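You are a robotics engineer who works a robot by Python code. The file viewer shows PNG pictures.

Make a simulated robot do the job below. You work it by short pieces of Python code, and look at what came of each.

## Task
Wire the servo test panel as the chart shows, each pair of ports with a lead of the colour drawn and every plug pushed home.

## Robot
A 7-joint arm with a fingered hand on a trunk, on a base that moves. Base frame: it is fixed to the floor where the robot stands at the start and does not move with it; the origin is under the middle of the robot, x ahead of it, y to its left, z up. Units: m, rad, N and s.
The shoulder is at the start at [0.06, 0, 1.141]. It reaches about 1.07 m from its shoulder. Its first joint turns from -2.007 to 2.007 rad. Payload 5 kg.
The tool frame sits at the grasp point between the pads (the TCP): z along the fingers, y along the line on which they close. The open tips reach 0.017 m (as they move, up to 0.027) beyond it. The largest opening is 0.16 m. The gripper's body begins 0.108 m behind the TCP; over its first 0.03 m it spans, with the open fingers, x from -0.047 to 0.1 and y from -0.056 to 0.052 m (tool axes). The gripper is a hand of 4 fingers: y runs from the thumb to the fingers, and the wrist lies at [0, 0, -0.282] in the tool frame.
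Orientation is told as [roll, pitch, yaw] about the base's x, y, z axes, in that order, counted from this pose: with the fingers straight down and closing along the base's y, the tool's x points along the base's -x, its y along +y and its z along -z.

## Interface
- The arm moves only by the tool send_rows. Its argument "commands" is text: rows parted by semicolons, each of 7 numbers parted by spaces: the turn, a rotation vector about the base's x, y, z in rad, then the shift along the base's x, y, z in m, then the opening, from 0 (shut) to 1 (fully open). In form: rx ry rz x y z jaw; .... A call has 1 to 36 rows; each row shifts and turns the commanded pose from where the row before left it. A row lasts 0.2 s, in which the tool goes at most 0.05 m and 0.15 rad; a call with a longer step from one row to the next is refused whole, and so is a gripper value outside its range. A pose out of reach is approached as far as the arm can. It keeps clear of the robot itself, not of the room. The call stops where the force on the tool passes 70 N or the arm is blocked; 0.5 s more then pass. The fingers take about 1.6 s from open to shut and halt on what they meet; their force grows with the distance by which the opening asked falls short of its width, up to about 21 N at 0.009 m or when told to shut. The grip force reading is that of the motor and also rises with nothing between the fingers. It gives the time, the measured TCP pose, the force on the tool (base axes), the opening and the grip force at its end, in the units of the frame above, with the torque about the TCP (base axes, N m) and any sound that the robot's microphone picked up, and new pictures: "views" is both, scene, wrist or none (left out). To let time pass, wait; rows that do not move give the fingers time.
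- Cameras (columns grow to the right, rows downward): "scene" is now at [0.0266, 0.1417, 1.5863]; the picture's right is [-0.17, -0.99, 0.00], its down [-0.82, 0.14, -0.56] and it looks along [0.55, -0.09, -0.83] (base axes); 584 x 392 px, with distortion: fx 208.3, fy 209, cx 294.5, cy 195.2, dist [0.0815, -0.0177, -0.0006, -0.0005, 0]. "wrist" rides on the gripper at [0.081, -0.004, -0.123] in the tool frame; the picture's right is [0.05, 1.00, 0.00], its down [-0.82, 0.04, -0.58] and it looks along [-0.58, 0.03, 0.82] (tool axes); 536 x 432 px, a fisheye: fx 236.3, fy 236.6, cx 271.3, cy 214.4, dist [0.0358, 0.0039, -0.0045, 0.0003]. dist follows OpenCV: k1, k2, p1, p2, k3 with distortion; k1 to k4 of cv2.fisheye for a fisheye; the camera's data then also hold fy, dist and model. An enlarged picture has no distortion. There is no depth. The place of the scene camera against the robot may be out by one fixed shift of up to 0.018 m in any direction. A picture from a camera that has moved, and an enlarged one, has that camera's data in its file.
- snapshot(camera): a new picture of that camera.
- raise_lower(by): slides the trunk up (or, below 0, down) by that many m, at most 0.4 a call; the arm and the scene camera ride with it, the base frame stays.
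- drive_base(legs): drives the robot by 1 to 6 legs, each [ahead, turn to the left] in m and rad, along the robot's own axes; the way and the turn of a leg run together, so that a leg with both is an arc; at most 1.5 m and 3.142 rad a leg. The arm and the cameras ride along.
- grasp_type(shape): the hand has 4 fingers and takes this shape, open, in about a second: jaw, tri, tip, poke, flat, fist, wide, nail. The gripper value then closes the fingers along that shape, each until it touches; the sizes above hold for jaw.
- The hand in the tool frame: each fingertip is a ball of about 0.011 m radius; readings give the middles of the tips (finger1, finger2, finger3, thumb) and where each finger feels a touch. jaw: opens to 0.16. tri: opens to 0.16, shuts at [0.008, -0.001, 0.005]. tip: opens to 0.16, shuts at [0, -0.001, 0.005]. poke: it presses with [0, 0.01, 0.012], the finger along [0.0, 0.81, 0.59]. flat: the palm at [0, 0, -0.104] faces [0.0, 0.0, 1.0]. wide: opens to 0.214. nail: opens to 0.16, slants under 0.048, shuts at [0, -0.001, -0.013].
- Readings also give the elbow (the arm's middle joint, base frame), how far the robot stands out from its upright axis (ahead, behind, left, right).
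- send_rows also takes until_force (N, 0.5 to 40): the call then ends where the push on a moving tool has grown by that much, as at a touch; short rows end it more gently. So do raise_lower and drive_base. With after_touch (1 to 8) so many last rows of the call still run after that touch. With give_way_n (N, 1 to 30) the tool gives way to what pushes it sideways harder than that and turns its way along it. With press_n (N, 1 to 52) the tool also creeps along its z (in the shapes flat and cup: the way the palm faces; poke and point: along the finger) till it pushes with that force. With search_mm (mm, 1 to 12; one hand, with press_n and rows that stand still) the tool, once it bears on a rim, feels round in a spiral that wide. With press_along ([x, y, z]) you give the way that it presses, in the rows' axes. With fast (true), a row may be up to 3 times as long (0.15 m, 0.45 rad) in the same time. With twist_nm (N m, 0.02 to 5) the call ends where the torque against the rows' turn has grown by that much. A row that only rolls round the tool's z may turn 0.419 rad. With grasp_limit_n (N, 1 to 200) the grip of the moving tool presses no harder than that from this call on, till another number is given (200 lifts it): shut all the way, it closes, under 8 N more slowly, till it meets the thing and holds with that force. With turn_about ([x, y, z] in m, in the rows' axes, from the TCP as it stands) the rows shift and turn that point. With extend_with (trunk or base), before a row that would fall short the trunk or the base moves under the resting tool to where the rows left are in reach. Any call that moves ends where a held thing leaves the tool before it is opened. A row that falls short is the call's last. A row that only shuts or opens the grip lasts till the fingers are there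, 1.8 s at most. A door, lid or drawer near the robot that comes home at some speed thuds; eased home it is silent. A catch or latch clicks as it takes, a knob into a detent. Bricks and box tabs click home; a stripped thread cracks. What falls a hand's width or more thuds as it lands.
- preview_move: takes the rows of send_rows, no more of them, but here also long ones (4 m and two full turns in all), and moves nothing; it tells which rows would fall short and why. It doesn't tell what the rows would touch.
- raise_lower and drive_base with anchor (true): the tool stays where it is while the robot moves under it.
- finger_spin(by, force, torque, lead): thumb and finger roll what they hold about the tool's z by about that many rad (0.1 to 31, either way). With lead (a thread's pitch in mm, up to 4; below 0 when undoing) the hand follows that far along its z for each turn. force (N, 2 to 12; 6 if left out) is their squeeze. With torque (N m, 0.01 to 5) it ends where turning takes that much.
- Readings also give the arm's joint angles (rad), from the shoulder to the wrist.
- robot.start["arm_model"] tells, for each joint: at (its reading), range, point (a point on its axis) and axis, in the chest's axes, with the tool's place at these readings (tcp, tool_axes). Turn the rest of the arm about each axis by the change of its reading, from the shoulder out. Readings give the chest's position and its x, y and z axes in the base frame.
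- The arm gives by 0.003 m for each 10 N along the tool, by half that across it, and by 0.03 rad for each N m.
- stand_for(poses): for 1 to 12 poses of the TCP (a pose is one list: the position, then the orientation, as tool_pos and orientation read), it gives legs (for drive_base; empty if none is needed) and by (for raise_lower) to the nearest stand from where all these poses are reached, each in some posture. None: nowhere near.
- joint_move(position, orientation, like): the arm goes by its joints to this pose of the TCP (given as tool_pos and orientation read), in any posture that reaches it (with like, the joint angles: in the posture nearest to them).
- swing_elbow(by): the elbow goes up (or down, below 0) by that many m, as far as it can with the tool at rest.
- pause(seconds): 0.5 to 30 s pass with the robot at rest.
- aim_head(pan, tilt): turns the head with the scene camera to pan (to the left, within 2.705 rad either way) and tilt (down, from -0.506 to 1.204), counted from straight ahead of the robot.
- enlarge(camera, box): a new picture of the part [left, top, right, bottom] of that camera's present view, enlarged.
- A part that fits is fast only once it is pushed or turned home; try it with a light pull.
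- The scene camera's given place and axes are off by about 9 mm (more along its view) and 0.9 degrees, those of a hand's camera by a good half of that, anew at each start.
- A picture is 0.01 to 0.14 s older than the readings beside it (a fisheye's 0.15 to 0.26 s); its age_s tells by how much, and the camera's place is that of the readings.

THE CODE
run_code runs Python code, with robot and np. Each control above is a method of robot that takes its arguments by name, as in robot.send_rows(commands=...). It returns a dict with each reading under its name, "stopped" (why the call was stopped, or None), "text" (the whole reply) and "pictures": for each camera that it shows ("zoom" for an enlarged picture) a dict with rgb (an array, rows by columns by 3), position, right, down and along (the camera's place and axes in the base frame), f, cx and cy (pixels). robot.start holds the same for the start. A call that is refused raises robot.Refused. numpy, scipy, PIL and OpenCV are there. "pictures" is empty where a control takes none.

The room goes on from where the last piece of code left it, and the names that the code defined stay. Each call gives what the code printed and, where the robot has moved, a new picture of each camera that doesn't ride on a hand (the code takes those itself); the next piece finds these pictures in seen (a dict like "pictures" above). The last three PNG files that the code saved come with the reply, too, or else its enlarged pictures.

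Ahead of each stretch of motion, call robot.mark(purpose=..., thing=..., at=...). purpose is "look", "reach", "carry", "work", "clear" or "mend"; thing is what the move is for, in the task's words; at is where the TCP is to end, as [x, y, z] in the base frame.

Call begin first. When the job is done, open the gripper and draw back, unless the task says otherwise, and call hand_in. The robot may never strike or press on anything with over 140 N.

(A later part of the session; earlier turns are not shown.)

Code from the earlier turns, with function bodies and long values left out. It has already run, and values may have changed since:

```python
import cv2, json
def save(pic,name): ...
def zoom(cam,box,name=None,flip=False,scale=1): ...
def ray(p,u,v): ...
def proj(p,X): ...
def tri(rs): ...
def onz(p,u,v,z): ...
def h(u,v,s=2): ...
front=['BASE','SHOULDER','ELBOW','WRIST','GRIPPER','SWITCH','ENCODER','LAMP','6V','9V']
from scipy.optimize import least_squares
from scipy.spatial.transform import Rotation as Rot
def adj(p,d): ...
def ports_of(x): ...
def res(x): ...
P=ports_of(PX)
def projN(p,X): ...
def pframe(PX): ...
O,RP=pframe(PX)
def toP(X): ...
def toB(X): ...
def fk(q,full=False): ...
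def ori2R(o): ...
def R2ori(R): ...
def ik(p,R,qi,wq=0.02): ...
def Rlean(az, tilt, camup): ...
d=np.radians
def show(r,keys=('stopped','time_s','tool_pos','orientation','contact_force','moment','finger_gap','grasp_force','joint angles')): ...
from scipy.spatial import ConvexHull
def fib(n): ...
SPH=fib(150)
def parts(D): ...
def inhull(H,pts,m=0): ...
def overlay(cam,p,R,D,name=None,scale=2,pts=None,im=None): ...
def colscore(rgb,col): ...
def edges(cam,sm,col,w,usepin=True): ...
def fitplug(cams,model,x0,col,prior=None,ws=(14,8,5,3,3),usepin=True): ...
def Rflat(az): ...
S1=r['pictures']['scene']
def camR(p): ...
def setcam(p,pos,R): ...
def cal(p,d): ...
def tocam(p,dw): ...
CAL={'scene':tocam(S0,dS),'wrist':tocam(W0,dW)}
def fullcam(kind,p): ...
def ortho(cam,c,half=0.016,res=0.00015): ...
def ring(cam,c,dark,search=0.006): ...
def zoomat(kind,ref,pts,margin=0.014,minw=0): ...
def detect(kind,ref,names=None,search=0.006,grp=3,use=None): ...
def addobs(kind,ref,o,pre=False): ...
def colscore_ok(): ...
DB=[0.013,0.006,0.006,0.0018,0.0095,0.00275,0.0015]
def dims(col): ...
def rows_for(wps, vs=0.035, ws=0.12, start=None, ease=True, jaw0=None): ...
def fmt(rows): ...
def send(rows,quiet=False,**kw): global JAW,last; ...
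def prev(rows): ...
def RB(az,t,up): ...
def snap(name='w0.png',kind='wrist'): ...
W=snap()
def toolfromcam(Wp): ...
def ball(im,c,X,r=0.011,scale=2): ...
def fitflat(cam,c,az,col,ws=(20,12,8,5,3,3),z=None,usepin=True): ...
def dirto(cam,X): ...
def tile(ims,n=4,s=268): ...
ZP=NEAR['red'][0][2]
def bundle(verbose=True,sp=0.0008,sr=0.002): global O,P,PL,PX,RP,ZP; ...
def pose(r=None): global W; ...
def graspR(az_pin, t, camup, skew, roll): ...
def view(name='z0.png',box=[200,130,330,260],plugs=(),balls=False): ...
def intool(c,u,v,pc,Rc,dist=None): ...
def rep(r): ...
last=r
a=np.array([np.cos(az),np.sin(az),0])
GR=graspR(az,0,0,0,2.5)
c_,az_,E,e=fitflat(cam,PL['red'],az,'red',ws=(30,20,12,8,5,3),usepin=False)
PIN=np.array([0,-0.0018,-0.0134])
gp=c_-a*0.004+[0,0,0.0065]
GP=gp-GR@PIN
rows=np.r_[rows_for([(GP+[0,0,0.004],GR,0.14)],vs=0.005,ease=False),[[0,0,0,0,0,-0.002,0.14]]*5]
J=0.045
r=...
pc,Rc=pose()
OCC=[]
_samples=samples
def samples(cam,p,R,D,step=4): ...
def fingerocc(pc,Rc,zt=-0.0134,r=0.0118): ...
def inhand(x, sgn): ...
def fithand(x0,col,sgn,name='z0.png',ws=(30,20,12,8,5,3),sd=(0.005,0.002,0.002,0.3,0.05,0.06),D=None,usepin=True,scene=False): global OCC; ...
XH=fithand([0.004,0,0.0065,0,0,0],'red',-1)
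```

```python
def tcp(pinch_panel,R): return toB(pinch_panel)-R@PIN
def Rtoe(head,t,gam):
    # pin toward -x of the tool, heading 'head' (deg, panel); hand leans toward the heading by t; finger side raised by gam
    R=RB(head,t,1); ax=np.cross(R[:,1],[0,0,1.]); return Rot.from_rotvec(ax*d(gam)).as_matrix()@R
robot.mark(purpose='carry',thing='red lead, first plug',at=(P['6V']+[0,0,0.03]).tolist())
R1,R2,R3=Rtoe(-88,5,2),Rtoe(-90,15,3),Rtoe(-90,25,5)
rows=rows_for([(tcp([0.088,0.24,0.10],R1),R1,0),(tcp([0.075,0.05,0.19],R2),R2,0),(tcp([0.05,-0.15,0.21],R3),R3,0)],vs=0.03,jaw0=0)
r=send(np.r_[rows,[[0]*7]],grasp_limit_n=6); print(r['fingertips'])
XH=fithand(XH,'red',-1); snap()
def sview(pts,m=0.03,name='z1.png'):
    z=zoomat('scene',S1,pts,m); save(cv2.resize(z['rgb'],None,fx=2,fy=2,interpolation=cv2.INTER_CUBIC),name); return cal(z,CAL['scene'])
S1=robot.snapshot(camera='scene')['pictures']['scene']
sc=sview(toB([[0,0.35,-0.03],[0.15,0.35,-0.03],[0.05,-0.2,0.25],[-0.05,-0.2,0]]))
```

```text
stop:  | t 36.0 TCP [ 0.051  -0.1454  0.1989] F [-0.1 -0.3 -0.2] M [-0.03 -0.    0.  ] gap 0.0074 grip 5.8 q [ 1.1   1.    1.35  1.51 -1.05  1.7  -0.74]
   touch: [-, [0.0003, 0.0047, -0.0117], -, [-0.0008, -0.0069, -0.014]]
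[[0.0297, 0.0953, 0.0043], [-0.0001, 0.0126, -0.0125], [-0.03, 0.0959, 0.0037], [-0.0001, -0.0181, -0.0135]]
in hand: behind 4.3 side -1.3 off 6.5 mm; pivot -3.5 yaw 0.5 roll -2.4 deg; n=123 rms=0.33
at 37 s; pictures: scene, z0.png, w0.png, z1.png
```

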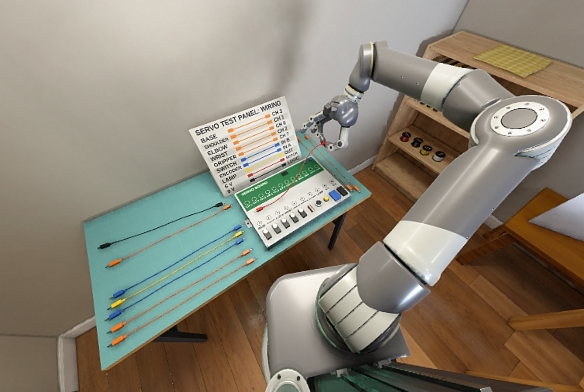

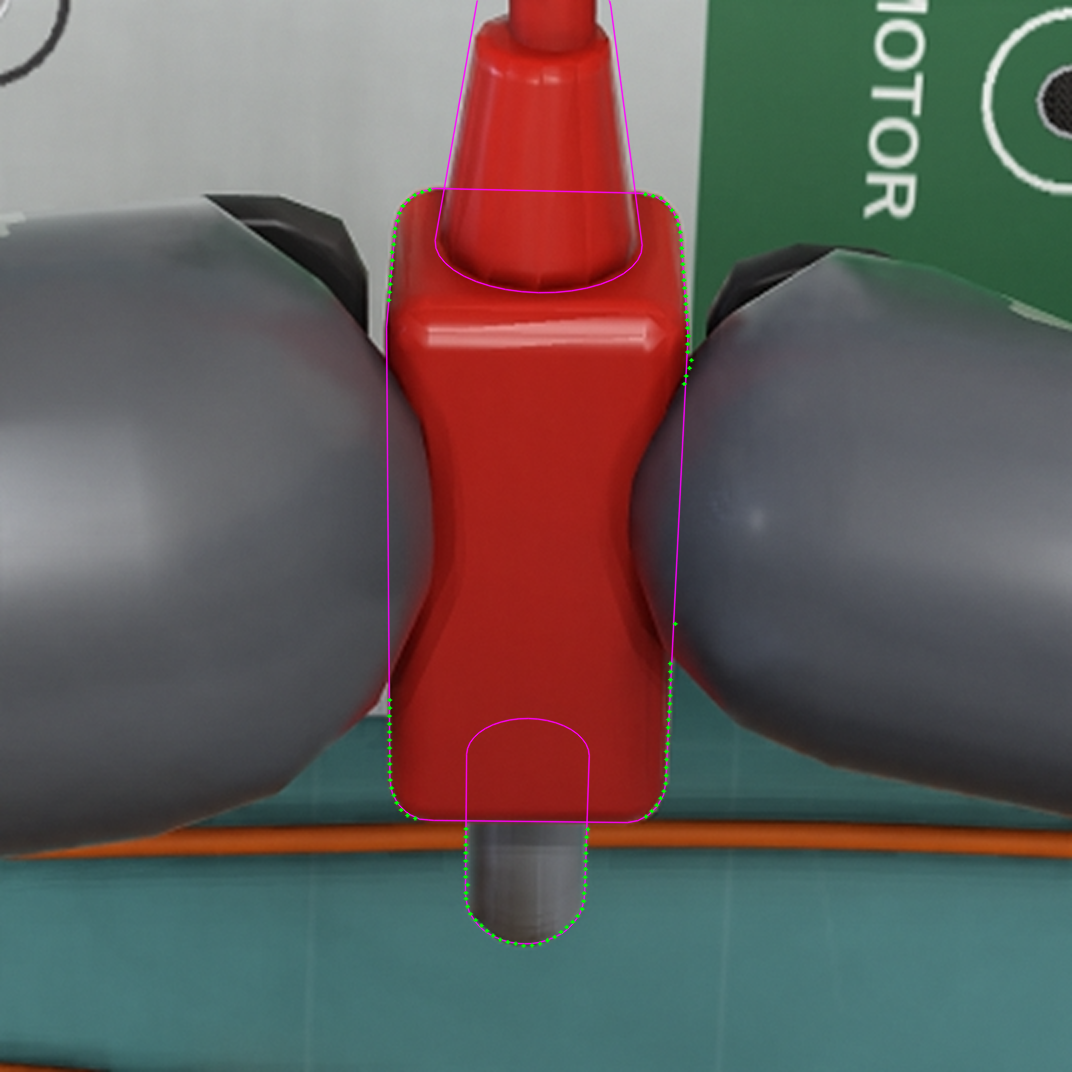

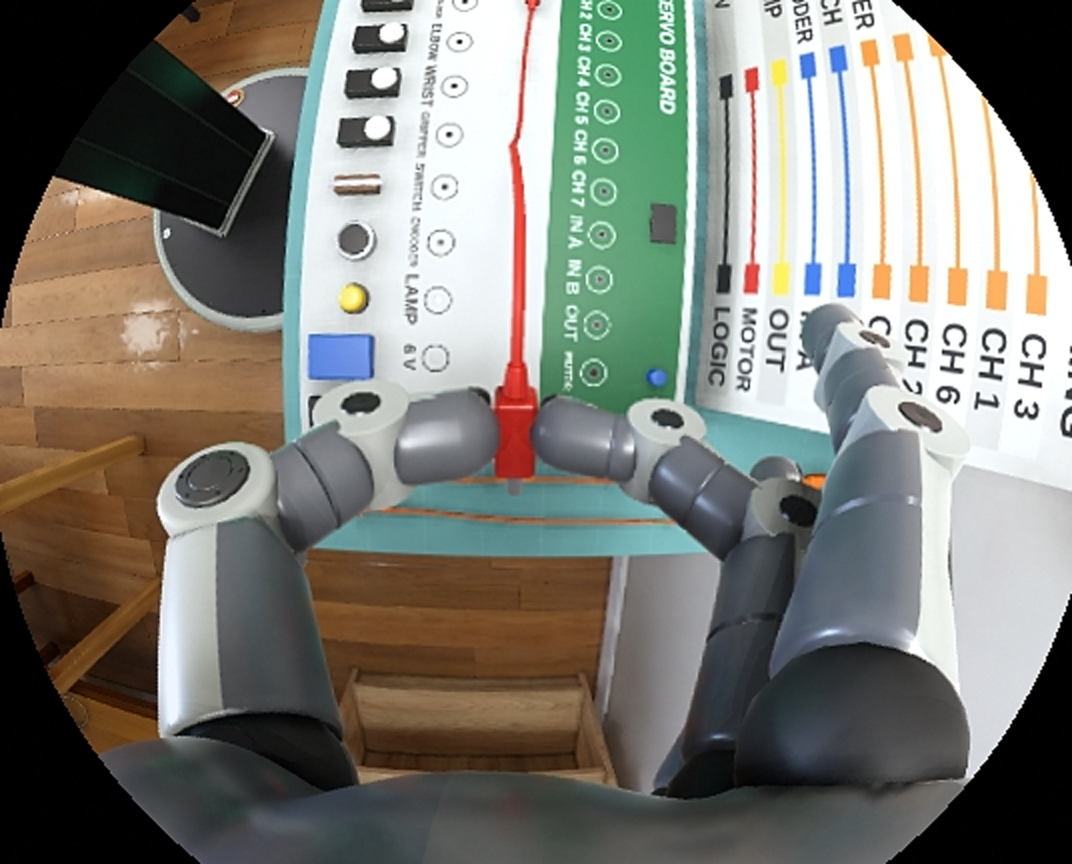

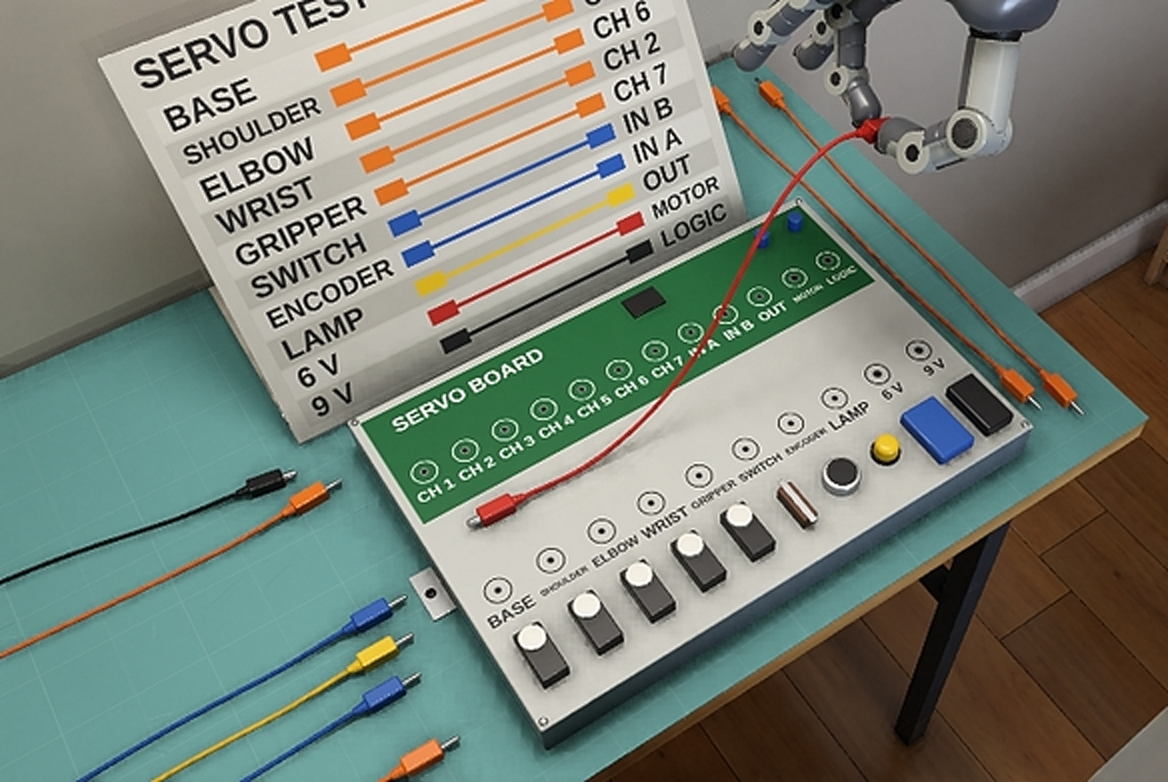

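```python
o=detect('wrist',W,search=0.005); print(len(o),{n:(v[3][:2]*1000).round(1).tolist() for n,v in list(o.items())[::4]}); addobs('wrist',W,o)
f=bundle(); print({n:(toP(P[n])[:2]*1000).round(1).tolist() for n in ['BASE','9V','CH1','LOGIC']})
XH=fithand(XH,'red',-1,name=None,ws=(12,8,5,3))
def tipin(x,col,sgn):
    p,R=inhand(x,sgn); D=dims(col); return p+R[:,0]*(D[0]+D[4]-D[5]),R   # centre of the pin's rounded end, in the tool frame
JT=0.045
RT=Rtoe(-90,46,11); ct,Rp=tipin(XH,'red',-1); tp=P['6V']+[0,0,0.012]+RP@[0,0.002,0]-RT@ct
OUT=np.array([[0.03,0.113,-0.006],[-0.03,0.113,-0.006],[-0.047,0,-0.108],[0,-0.018,-0.0135],[0,0.0135,-0.0124]])
print((toP(OUT@RT.T+tp-[0,0,0.012])*1000).round(1),'axis',(RP.T@RT@Rp[:,0]).round(2))
Rm=Rtoe(-90,40,9)
rows=rows_for([(tp+RP@[0.012,0,0.06],Rm,JT),(tp,RT,JT)],vs=0.03,jaw0=JT); r=send(np.r_[rows,[[0]*6+[JT]]*2]); print(r['fingertips'])
XH=fithand(XH,'red',-1); snap()
sc=sview(toB([[0,0.0,0.1],[0.15,-0.0,0],[0.05,-0.25,0.1],[-0.05,-0.2,0]]))
```

```text
16 {'ELBOW': [-0.7, 2.5], 'ENCODER': [0.1, 2.7], 'CH4': [-0.7, 3.0], 'INA': [0.1, 3.1]}
rms 0.32 O [ 0.6204 -0.1731  0.8578] yaw 0.2695 ZP 0.8279 sd [0.0012 0.0009 0.0012 0.0011]
wrist [ 0.0045  0.0031  0.0046 -0.0061  0.0034 -0.007 ] [0.0011 0.001  0.0025 0.0014 0.0017 0.0015]
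scene [ 0.0153 -0.0005 -0.0168  0.0177 -0.0024 -0.0028] base [-0.0022 -0.0009  0.0006]
[[-0.2  0.1 -0.1  0.1 -0.2 -0.3]
 [ 0.1  0.5  0.5 -0.8  1.   1.2]
 [ 0.1 -0.2  0.2 -0.2 -0.3  0.4]
 [-0.5 -0.3 -0.5  0.4 -0.9 -1.2]
 [ 0.5  0.3  0.4 -1.2  1.4  0.9]
 [-0.2 -0.2  0.2  0.1  0.  -1.5]]
{'BASE': [0.0, 185.4], '9V': [0.0, -185.3], 'CH1': [114.4, 183.2], 'LOGIC': [114.3, -184.2]}
in hand: behind 5.8 side -0.7 off 4.8 mm; pivot -4.0 yaw 0.6 roll -2.4 deg; n=115 rms=0.42
[[ 106.2 -100.2   58.4]
 [ 114.4 -141.9   16.1]
 [  -7.7 -227.1   52.1]
 [ -19.3 -126.4   17.4]
 [  11.8 -125.7   22.6]] axis [ 0.14 -0.74 -0.66]
stop:  | t 39.2 TCP [ 0.0003 -0.1177  0.0235] F [-0.4 -0.2  0.3] M [0.   0.   0.02] gap 0.0074 grip 0.1 q [ 1.23  1.4   1.24  1.59 -1.    1.56 -0.92]
   mean force: [0.15, -0.02, -0.46] | touch: [-, [0.0002, 0.0039, -0.0124], -, [0.0001, -0.0077, -0.0132]]
[[0.0297, 0.0953, 0.0043], [-0.0001, 0.013, -0.0114], [-0.03, 0.0959, 0.0037], [-0.0001, -0.0181, -0.0135]]
in hand: behind 6.0 side -0.8 off 5.5 mm; pivot -3.5 yaw 1.1 roll -5.1 deg; n=110 rms=0.35
at 39 s; pictures: scene, z0.png, w0.png, z1.png
```

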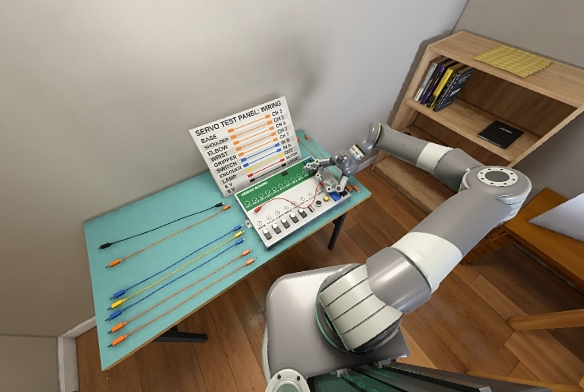

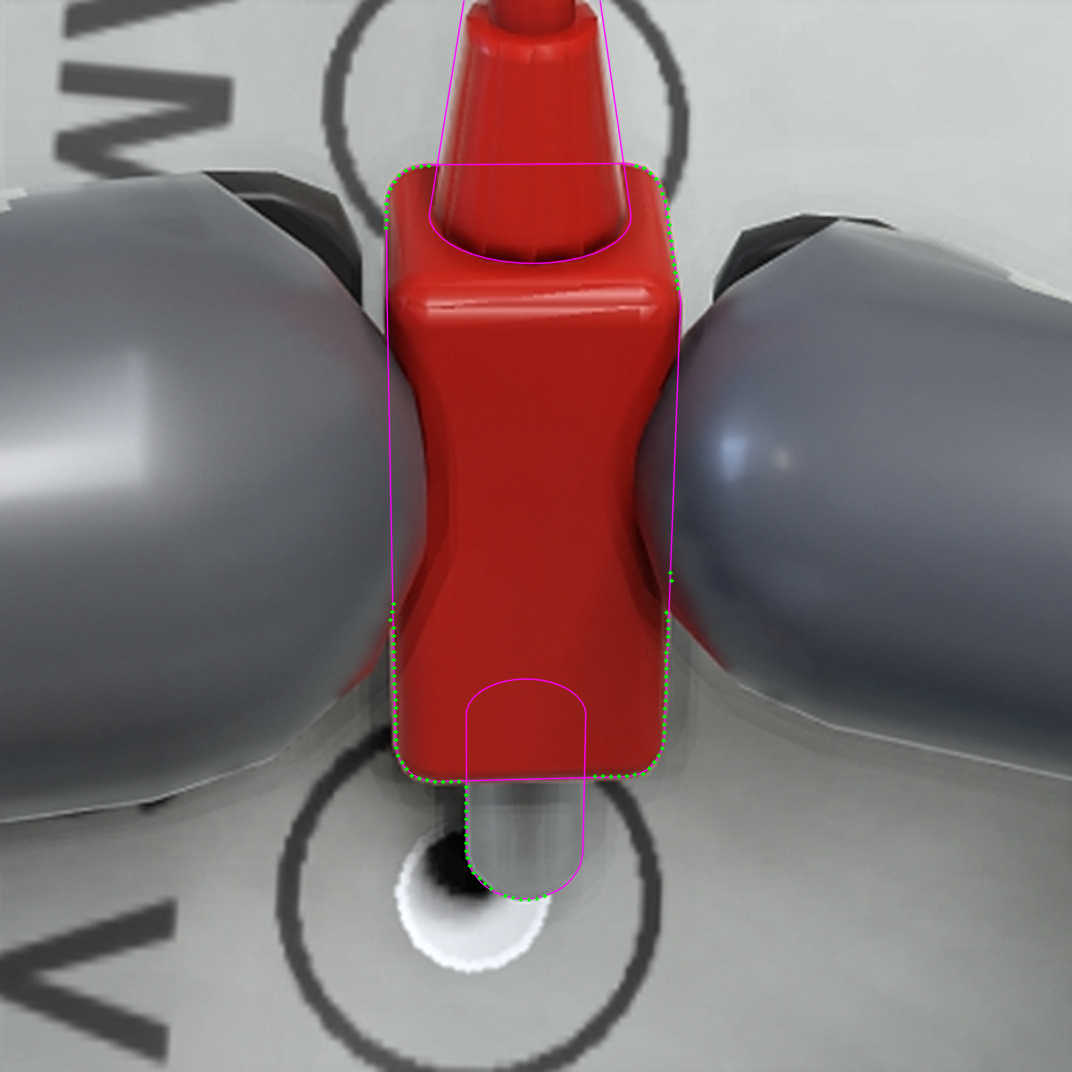

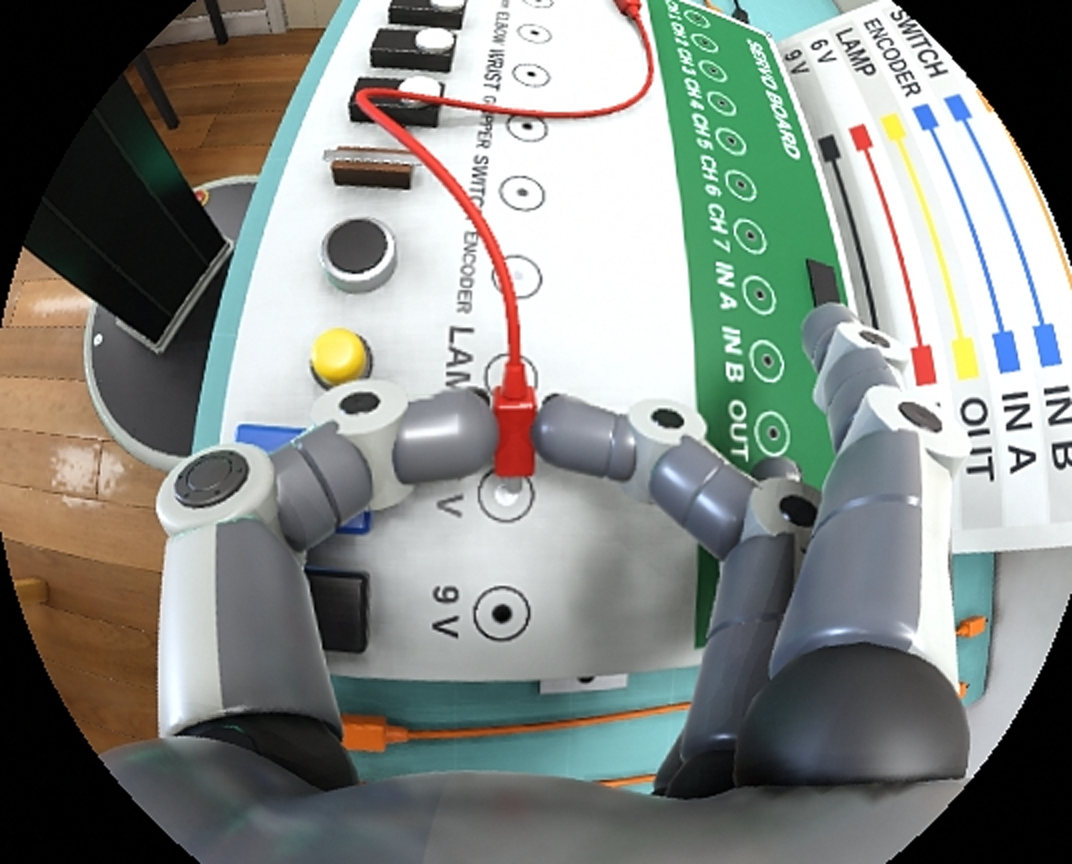

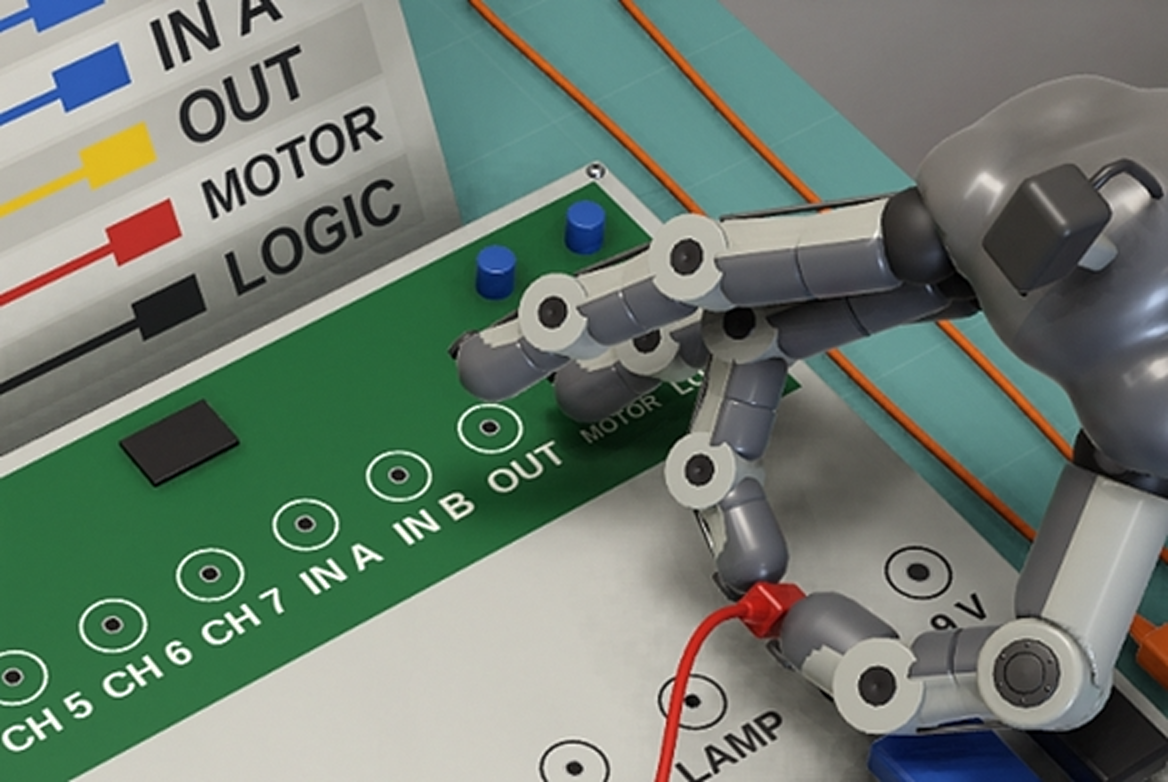

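```python
def locate(verbose=True,search=0.004,add=False,names=None):
    pc,Rc=pose(); o=detect('wrist',W,search=search,grp=2,names=names); ns=list(o); c=cal(W,CAL['wrist']); R0=camR(c)
    if len(ns)==0: print('no rings'); return pc,Rc
    X=np.array([P[n] for n in ns]); Dd=np.array([o[n][0] for n in ns])
    def r(x):
        v=(X-c['position']-x[:3])@(Rot.from_rotvec(x[3:]).as_matrix()@R0); dist=np.linalg.norm(v,axis=1,keepdims=True)
        e=((v/dist-Dd)/np.hypot(0.00015,0.0001/dist)).ravel()
        return np.r_[np.sign(e)*2*np.sqrt(np.log1p((e/2)**2)),x[:3]/0.0012,x[3:]/0.003]
    f=least_squares(r,np.zeros(6),x_scale=1e-3); Q=Rot.from_rotvec(f.x[3:]).as_matrix()
    p2=c['position']+f.x[:3]+Q@(pc-c['position'])
    if verbose: print('rings',len(ns),'shift',((p2-pc)@RP*1000).round(1),'rot',(f.x[3:]*1000).round(1),'rms',np.sqrt(np.mean(f.fun**2)).round(2))
    if add: addobs('wrist',W,o)
    return p2,Q@Rc
pl_,Rl=locate(add=True); ct,Rp=tipin(XH,'red',-1)
print('tip centre - hole (mm)',((pl_+Rl@ct-P['6V'])@RP*1000).round(2),'axis',(RP.T@Rl@Rp[:,0]).round(3))
print((toP(np.array(last['fingertips'])@Rl.T+pl_)*1000).round(1))
print(last['text'])
```

```text
rings 17 shift [-0.1  0.5 -0. ] rot [ 0.7  1.5 -1.3] rms 0.22
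tip centre - hole (mm) [ 0.58  2.76 11.94] axis [ 0.138 -0.731 -0.668]
[[  91.5  -93.7   60.3]
 [  12.4 -124.9   34.5]
 [  99.7 -135.3   18.2]
 [ -18.5 -126.2   30.2]]
time_s: 39.2
tool_pos: [0.652, -0.2865, 0.8813]
orientation: [0.267, 0.794, -1.119]
contact_force: [-0.3, -0.3, 0.3]
mean force: [0.15, -0.02, -0.46]
moment: [0.0, 0.0, 0.02]
finger_gap: 0.0074
grasp_force: 0.1
shape: nail
fingertips: [[0.0297, 0.0953, 0.0043], [-0.0001, 0.013, -0.0114], [-0.03, 0.0959, 0.0037], [-0.0001, -0.0181, -0.0135]]
touch: [-, [0.0002, 0.0039, -0.0124], -, [0.0001, -0.0077, -0.0132]]
joint angles: [1.229, 1.405, 1.237, 1.587, -0.997, 1.56, -0.925]
elbow: [0.2934, -0.5054, 1.1948]
joints allow a turn about the tool's z of: [5.934, -2.094]
trunk travel left (down, up): [-0.75, 0.24]
robot x, y, heading: [0.1254, -0.1274, -0.156]
stands out: [0.658, 0.302, 0.345, 0.425]
chest position: [0.1283, -0.1287, 1.1424]
chest axes: [[0.9873, -0.159, -0.0001], [0.159, 0.9873, 0.0001], [0.0001, -0.0001, 1.0]]
head pan, tilt: [-0.169, 0.983]
at 39 s; pictures: 168_zoom.png, 169_zoom.png, 170_zoom.png
```

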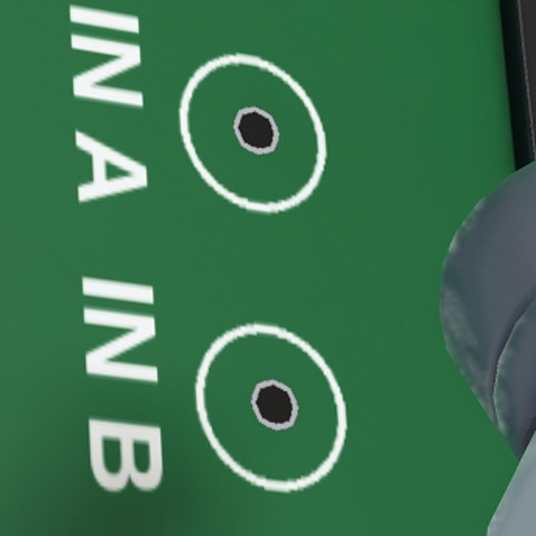

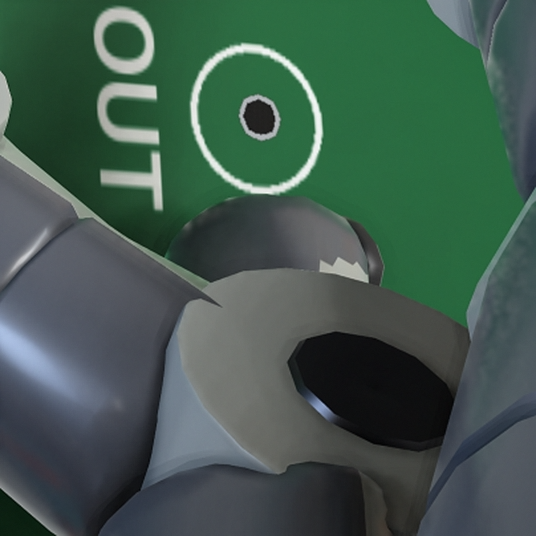

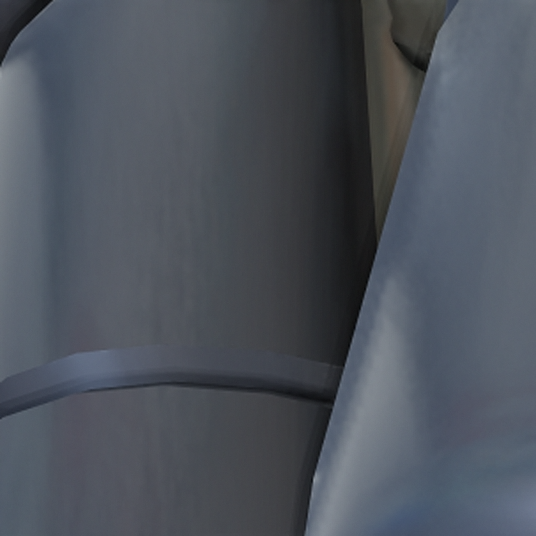

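```python
zw=zoom('wrist',[130,0,290,230],'z0.png',scale=2); cw=cal(zw,CAL['wrist'])
sc=sview(toB([[-0.09,0.12,0],[0.0,0.12,0.03],[-0.09,-0.15,0],[0,-0.15,0]]),m=0.01)
```

```text
at 39 s; pictures: z0.png, z1.png
```

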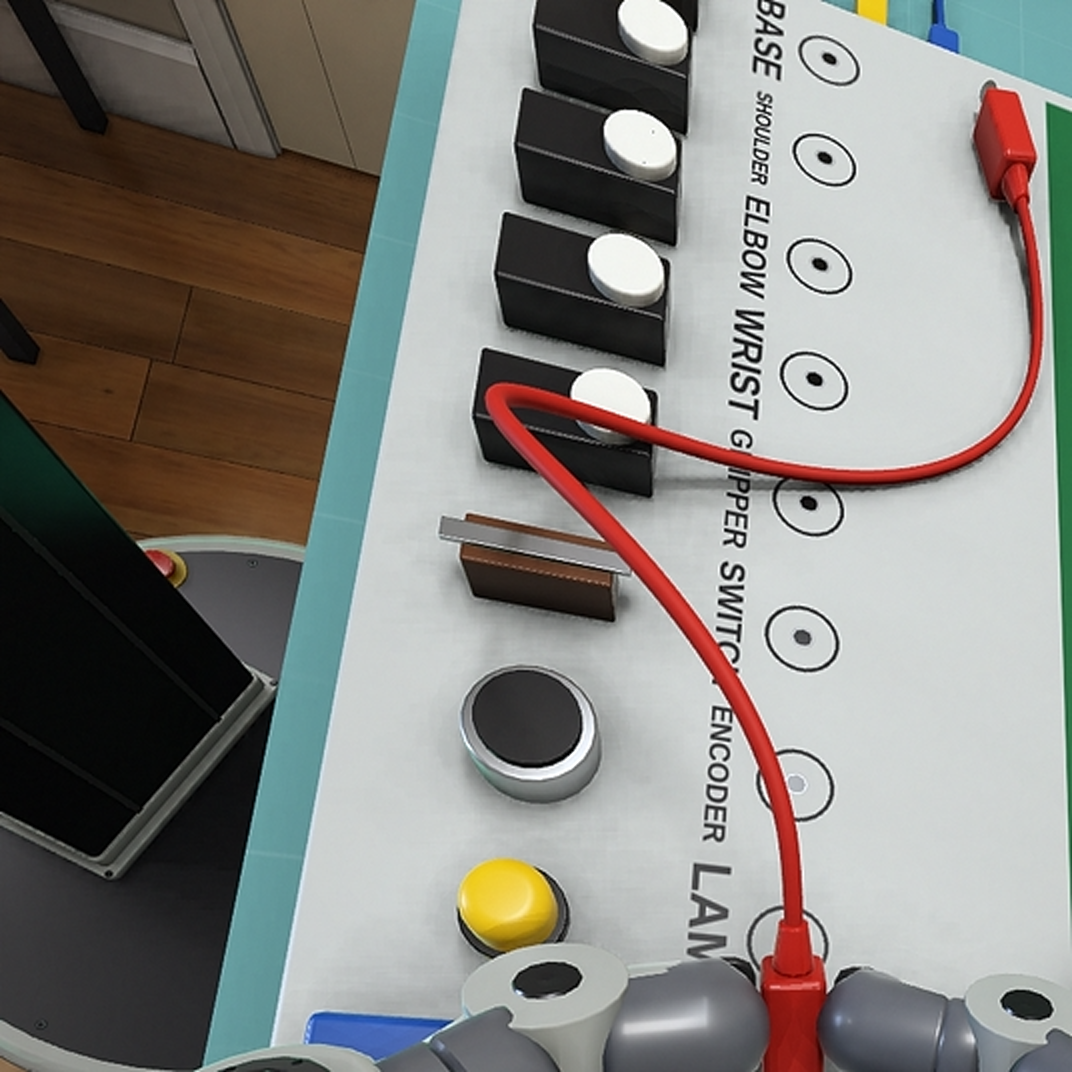

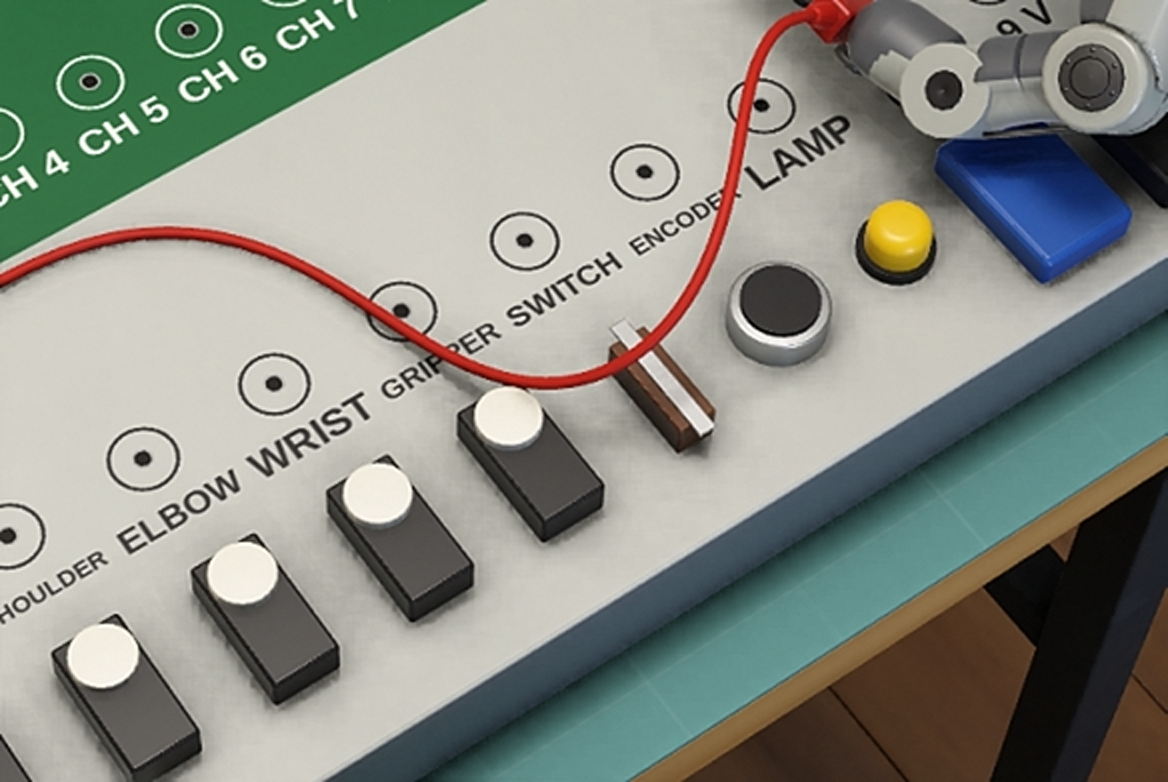

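```python
for n,a_,b_ in [('horn WRIST',(625,267),(378,493)),('horn ELBOW',(640,144),(243,572)),('servo top front-right',(497,276),(472,568)),('servo top front-left',(505,213),(413,601)),('lever back',(630,564),(620,324)),('lever front',(441,527),(706,430)),('encoder top',(526,717),(780,300)),('lamp',(505,898),(899,232)),('batt corner',(310,1016),(1045,267)),('thumb DIP',(548,980),(943,90)),('WRIST',(814,380),(274,383))]:
    X,e=tri([ray(cw,*h(*a_)),ray(sc,*h(*b_))]); print(n,(toP(X)*1000).round(1),round(e[0]*1000,2), (((X-pl_)@Rl)*1000).round(1) if 'thumb' in n else '')
print('servo back bottom',(toP(onz(cw,*h(664,366),O[2]))*1000).round(1))
z=zoom('wrist',[60,180,420,330],'z0.png',scale=2); cw2=cal(z,CAL['wrist'])
sc2=sview(toB([[-0.06,-0.1,0.03],[0.1,-0.1,0.06],[-0.05,-0.22,0.08],[0.1,-0.2,0.1]]),m=0.01)
```

```text
horn WRIST [-50.5  61.8  13.7] 0.27 
horn ELBOW [-50.3 102.7  13.5] 0.32 
servo top front-right [-80.  53.  10.] 0.06 
servo top front-left [-80.   71.   11.1] 0.05 
lever back [-42.9 -20.6  12.4] 0.25 
lever front [-82.3 -20.3  11.9] 0.36 
encoder top [-60.6 -61.6  10.8] 0.31 
lamp [ -60.7 -102.4    9.7] 0.06 
batt corner [ -91.9 -129.     9. ] 0.8 
thumb DIP [ -45.2 -125.5   40. ] 0.14 [ 10.8 -42.6 -23.2]
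WRIST [-0.2 61.9 -0.3] 0.12 
servo back bottom [-40.8  52.6   0. ]
at 39 s; pictures: z0.png, z1.png
```

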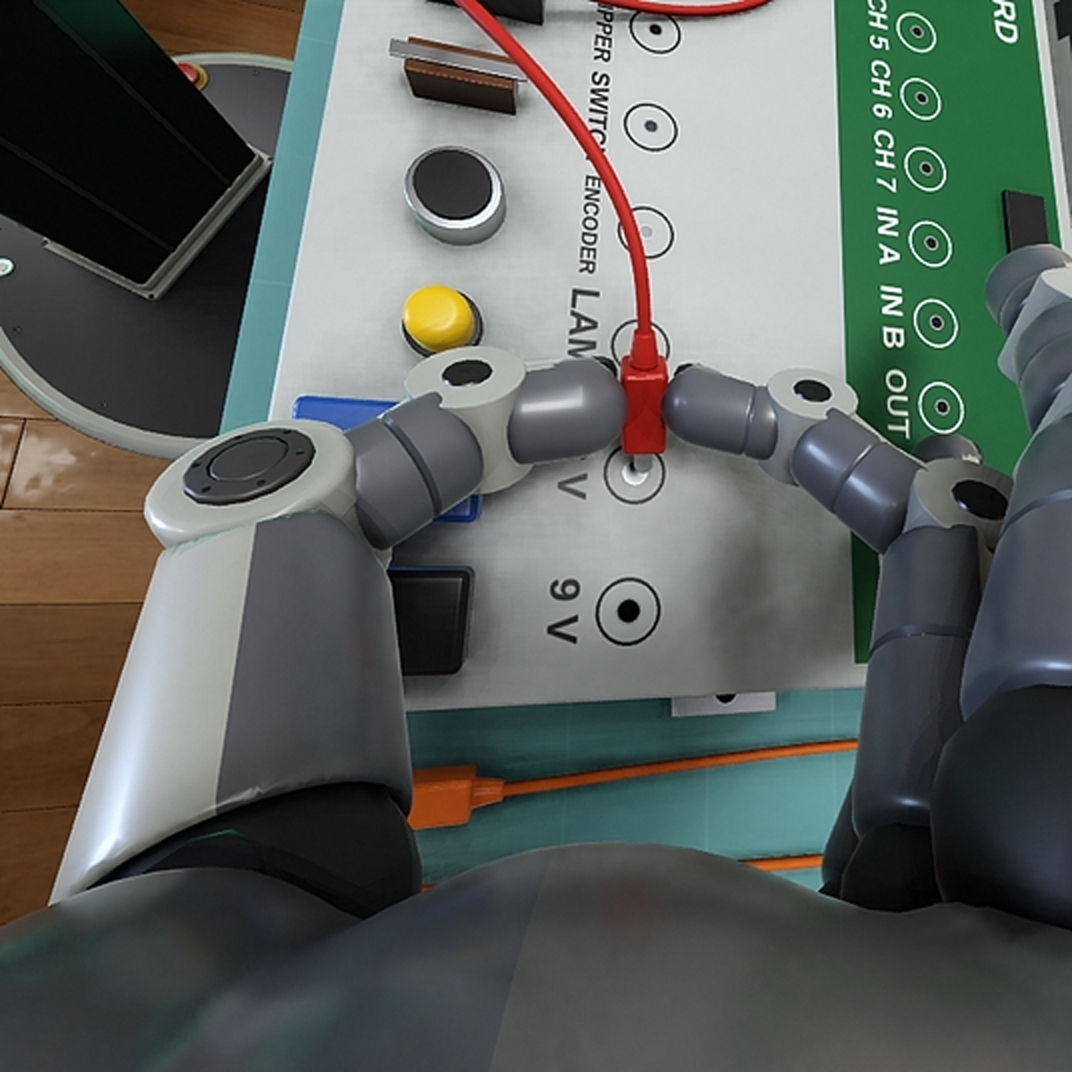

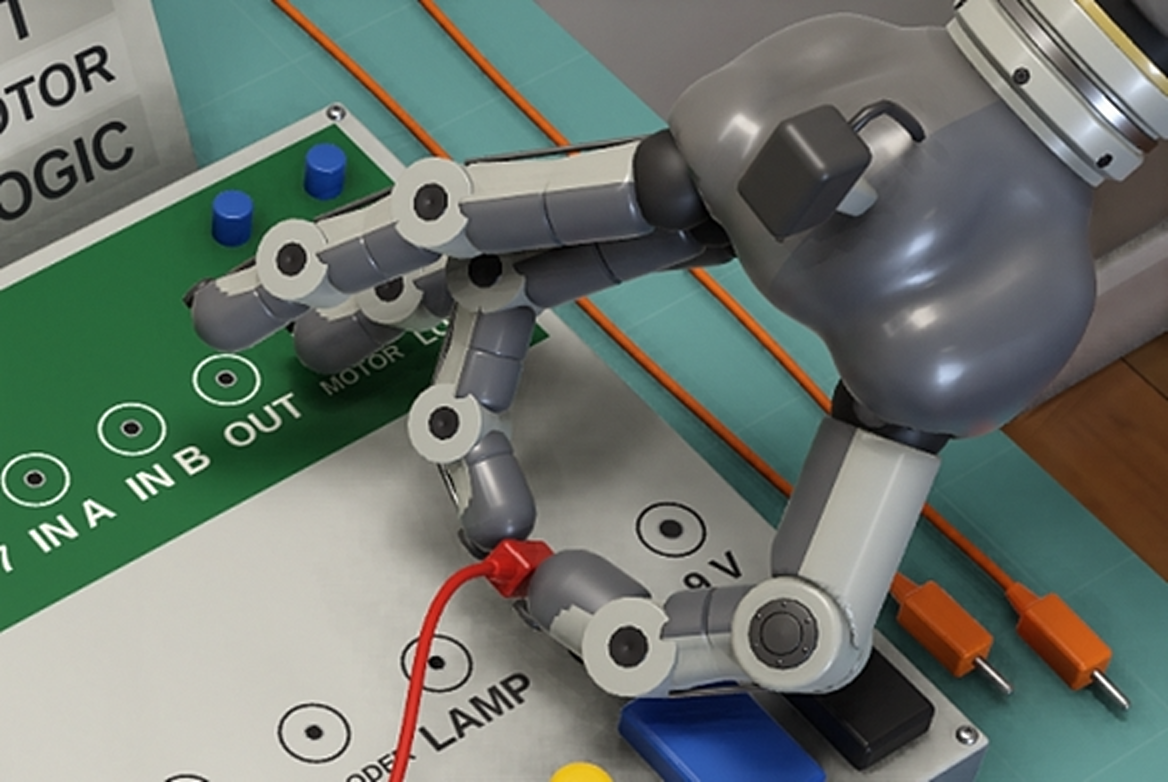

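```python
for n,a_,b_ in [('tDIP',(467,372),(628,648)),('tPIP',(250,465),(783,634)),('fDIP',(810,390),(443,423)),('fPIP',(980,498),(485,268))]:
    X,e=tri([ray(cw2,*h(*a_)),ray(sc2,*h(*b_))]); print(n,(((X-pl_)@Rl)*1000).round(1),round(e[0]*1000,2))
for n,b_,x_ in [('1DIP',(291,258),0.040),('1PIP',(431,200),0.041),('1base',(670,180),0.035),('1tip',(228,314),0.03),('3DIP',(391,288),-0.02),('tbase',(885,410),0.0)]:
    o_,d_=ray(sc2,*h(*b_)); o_=(o_-pl_)@Rl; d_=d_@Rl; print(n,((o_+d_*(x_-o_[0])/d_[0])*1000).round(1))
```

```text
tDIP [ 11.  -42.8 -23.4] 0.0
tPIP [ 13.1 -66.9 -57.8] 0.28
fDIP [  9.1  37.1 -20.7] 0.11
fPIP [ 10.6  60.5 -55.7] 0.06
1DIP [ 40.   88.6 -24.1]
1PIP [ 41.   72.4 -62.8]
1base [  35.    34.1 -111.3]
1tip [30.  94.1  1.9]
3DIP [-20.   87.1 -24.5]
tbase [   0.  -37. -110.]
at 39 s; pictures: none, as the robot has not moved
```

```python
def chain(pts,rs,name):
    o=[]
    for (a,ra),(b,rb) in zip(zip(pts[:-1],rs[:-1]),zip(pts[1:],rs[1:])):
        for t in np.linspace(0,1,5): o.append((name,np.array(a)*(1-t)+np.array(b)*t,ra*(1-t)+rb*t))
    return o
def handmodel(flex=1.0,gap=0.0):
    g=gap*500
    H=chain([(0,-18-g,-13.8),(0,-42.8-g,-23.4),(0,-67-g*.5,-58),(0,-37,-110)],[11,12,14,14],'thumb')+chain([(0,13+g,-12),(0,37+g,-20.7),(0,60.5+g*.5,-55.7),(0,34,-111)],[11,11,12,12],'finger')
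    for sx in(-1,1):
        A=np.array([(30*sx,124,-15),(30*sx,108,-38),(30*sx,81,-70),(30*sx,34,-111)]); B=np.array([(30*sx,95.5,4),(30*sx,88,-24),(30*sx,72,-63),(30*sx,34,-111)])
        H+=chain(list(A+(B-A)*flex),[11,11,12,12],'outer%+d'%sx)
        H+=[('nail',np.array((7*sx,-19-g,-1.8)),0.5),('nail',np.array((7*sx,14+g,-0.3)),0.5)]
    for x in(-32,0,32):
        for y in(-38,0,35):
            for z in(-122,-152): H.append(('palm',np.array((x,y,z)),18))
    for y in(-14,8):
        for x in(72,92): H.append(('cam',np.array((x,y,-116)),8)); H.append(('cam',np.array((x,y,-132)),8))
    for z in(-190,-235,-282): H.append(('wrist',np.array((0,0,z)),42))
    return [h_[0] for h_ in H],np.array([h_[1] for h_ in H])/1000,np.array([h_[2] for h_ in H])/1000
IN=[]   # ports that hold a plug
def sbox(X,lo,hi):
    q=np.maximum(np.array(lo)-X,X-np.array(hi)); return np.linalg.norm(np.maximum(q,0),axis=1)+np.minimum(q.max(1),0)
def envd(X,skip=()):
    E={'table':sbox(X,[-0.133,-0.31,-0.06],[0.405,0.745,-0.036]),'panel':sbox(X,[-0.103,-0.209,-0.036],[0.186,0.209,0])}
    c=np.full(len(X),9.)
    for n in front:
        v=toP(P[n])[1]
        if n in front[:5]: c=np.minimum(c,np.minimum(sbox(X,[-0.081,v-0.009,0],[-0.041,v+0.009,0.011]),sbox(X,[-0.058,v-0.007,0],[-0.043,v+0.007,0.014])))
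        elif n=='SWITCH': c=np.minimum(c,sbox(X,[-0.083,v-0.005,0],[-0.043,v+0.005,0.013]))
        elif n in('ENCODER','LAMP'): c=np.minimum(c,sbox(X,[-0.074,v-0.013,0],[-0.048,v+0.013,0.011]))
        else: c=np.minimum(c,sbox(X,[-0.092,v-0.016,0],[-0.041,v+0.016,0.010]))
    E['parts']=np.minimum(c,sbox(X,[0.153,-0.188,0],[0.165,-0.143,0.012]))
    al=np.arctan2(0.145,0.255); Y=X-[0.214,0,-0.036]; Y=np.stack([Y[:,0]*np.cos(al)-Y[:,2]*np.sin(al),Y[:,1],Y[:,0]*np.sin(al)+Y[:,2]*np.cos(al)],1)
    E['chart']=np.minimum(sbox(Y,[0,-0.177,0],[0.003,0.247,0.3]),sbox(X,[0.214,-0.177,-0.036],[0.40,0.247,-0.033])); E['wall']=0.42-X[:,0]
    for n in IN:
        if n in skip: continue
        q=toP(P[n]); E[n]=np.minimum(sbox(X,q+[-.007,-.007,0],q+[.007,.007,.026]),sbox(X,q+[-.003,-.003,0],q+[.003,.003,.042]))
    return E
def clear(p,R,flex=1.0,gap=0.0,skip=(),k=3):
    nm,X,rr=handmodel(flex,gap); E=envd(toP(X@R.T+p),skip); o={}
    for e,v in E.items():
        v=v-rr
        for n_ in set(nm):
            o[(n_,e)]=min(v[i] for i in range(len(nm)) if nm[i]==n_)
    return [(a+'/'+b,round(v*1000,1)) for (a,b),v in sorted(o.items(),key=lambda t:t[1])[:k]]
for head in(-90,-120,-135,-150):
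    for t,gam in((46,13),(46,15),(38,12),(38,14)):
        R=Rtoe(head,t,gam); p=P['6V']-R@ct; print(head,t,gam,clear(p,R))
```

```text
-90 46 13 [('thumb/parts', np.float64(-3.4)), ('outer-1/panel', np.float64(-0.9)), ('nail/panel', np.float64(3.9))]
-90 46 15 [('thumb/parts', np.float64(-5.0)), ('outer-1/panel', np.float64(2.5)), ('nail/panel', np.float64(3.3))]
-90 38 12 [('thumb/parts', np.float64(-4.0)), ('outer-1/panel', np.float64(-3.5)), ('nail/panel', np.float64(1.6))]
-90 38 14 [('thumb/parts', np.float64(-5.6)), ('outer-1/panel', np.float64(-0.0)), ('nail/panel', np.float64(1.0))]
-120 46 13 [('outer-1/panel', np.float64(-0.9)), ('thumb/parts', np.float64(-0.0)), ('nail/panel', np.float64(3.9))]
-120 46 15 [('thumb/parts', np.float64(-2.0)), ('outer-1/panel', np.float64(2.5)), ('nail/panel', np.float64(3.3))]
-120 38 12 [('outer-1/panel', np.float64(-3.5)), ('thumb/parts', np.float64(1.3)), ('nail/panel', np.float64(1.6))]
-120 38 14 [('thumb/parts', np.float64(-0.7)), ('outer-1/panel', np.float64(-0.0)), ('nail/panel', np.float64(1.0))]
-135 46 13 [('outer-1/panel', np.float64(-0.9)), ('thumb/parts', np.float64(3.7)), ('nail/panel', np.float64(3.9))]
-135 46 15 [('thumb/parts', np.float64(1.5)), ('outer-1/panel', np.float64(2.5)), ('nail/panel', np.float64(3.3))]
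-135 38 12 [('outer-1/panel', np.float64(-3.4)), ('nail/panel', np.float64(1.6)), ('thumb/panel', np.float64(4.7))]
-135 38 14 [('outer-1/panel', np.float64(0.0)), ('nail/panel', np.float64(1.0)), ('thumb/parts', np.float64(3.8))]
-150 46 13 [('nail/panel', np.float64(3.9)), ('thumb/panel', np.float64(6.6)), ('thumb/parts', np.float64(8.2))]
-150 46 15 [('nail/panel', np.float64(3.3)), ('thumb/panel', np.float64(5.0)), ('thumb/parts', np.float64(5.7))]
-150 38 12 [('nail/panel', np.float64(1.6)), ('thumb/panel', np.float64(4.7)), ('outer-1/panel', np.float64(8.5))]
-150 38 14 [('nail/panel', np.float64(1.0)), ('thumb/panel', np.float64(4.1)), ('outer-1/panel', np.float64(9.8))]
at 39 s; pictures: none, as the robot has not moved
```

```python
HEAD=-140
RT=Rtoe(HEAD,46,15); tp=P['6V']+[0,0,0.005]-RT@ct; print(clear(tp-[0,0,0.005],RT))
rows=rows_for([(tp,RT,JT)],start=(pl_,Rl),ws=0.11); r=send(np.r_[rows,[[0]*6+[JT]]*2]); print(r['fingertips'])
XH=fithand(XH,'red',-1,ws=(12,8,5,3)); pl_,Rl=locate(add=True); ct,Rp=tipin(XH,'red',-1)
print('tip centre - hole (mm)',((pl_+Rl@ct-P['6V'])@RP*1000).round(2),'axis',(RP.T@Rl@Rp[:,0]).round(3)); snap()
```

```text
[('thumb/parts', np.float64(2.4)), ('nail/panel', np.float64(3.3)), ('outer-1/panel', np.float64(3.7))]
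stop:  | t 42.1 TCP [ 0.0168 -0.1294  0.016 ] F [ 0.7  0.2 -0.9] M [0.01 0.02 0.  ] gap 0.0065 grip 0.2 q [ 1.56  1.3   1.2   2.13 -0.91  0.48  0.14]
   mean force: [0.03, -0.26, -0.26] | touch: [-, [0.0, 0.0043, -0.0114], -, [-0.0001, -0.0081, -0.0125]]
[[0.0297, 0.0953, 0.0043], [-0.0001, 0.013, -0.0114], [-0.03, 0.0959, 0.0037], [-0.0001, -0.0181, -0.0135]]
in hand: behind 5.9 side -0.8 off 5.2 mm; pivot -3.2 yaw 0.9 roll -4.3 deg; n=108 rms=0.48
rings 13 shift [ 2.1 -1.9  0.3] rot [ 2.9  0.3 -0.9] rms 0.44
tip centre - hole (mm) [ 1.26 -1.59  5.51] axis [-0.436 -0.62  -0.652]
at 42 s; pictures: scene, z0.png, w0.png
```

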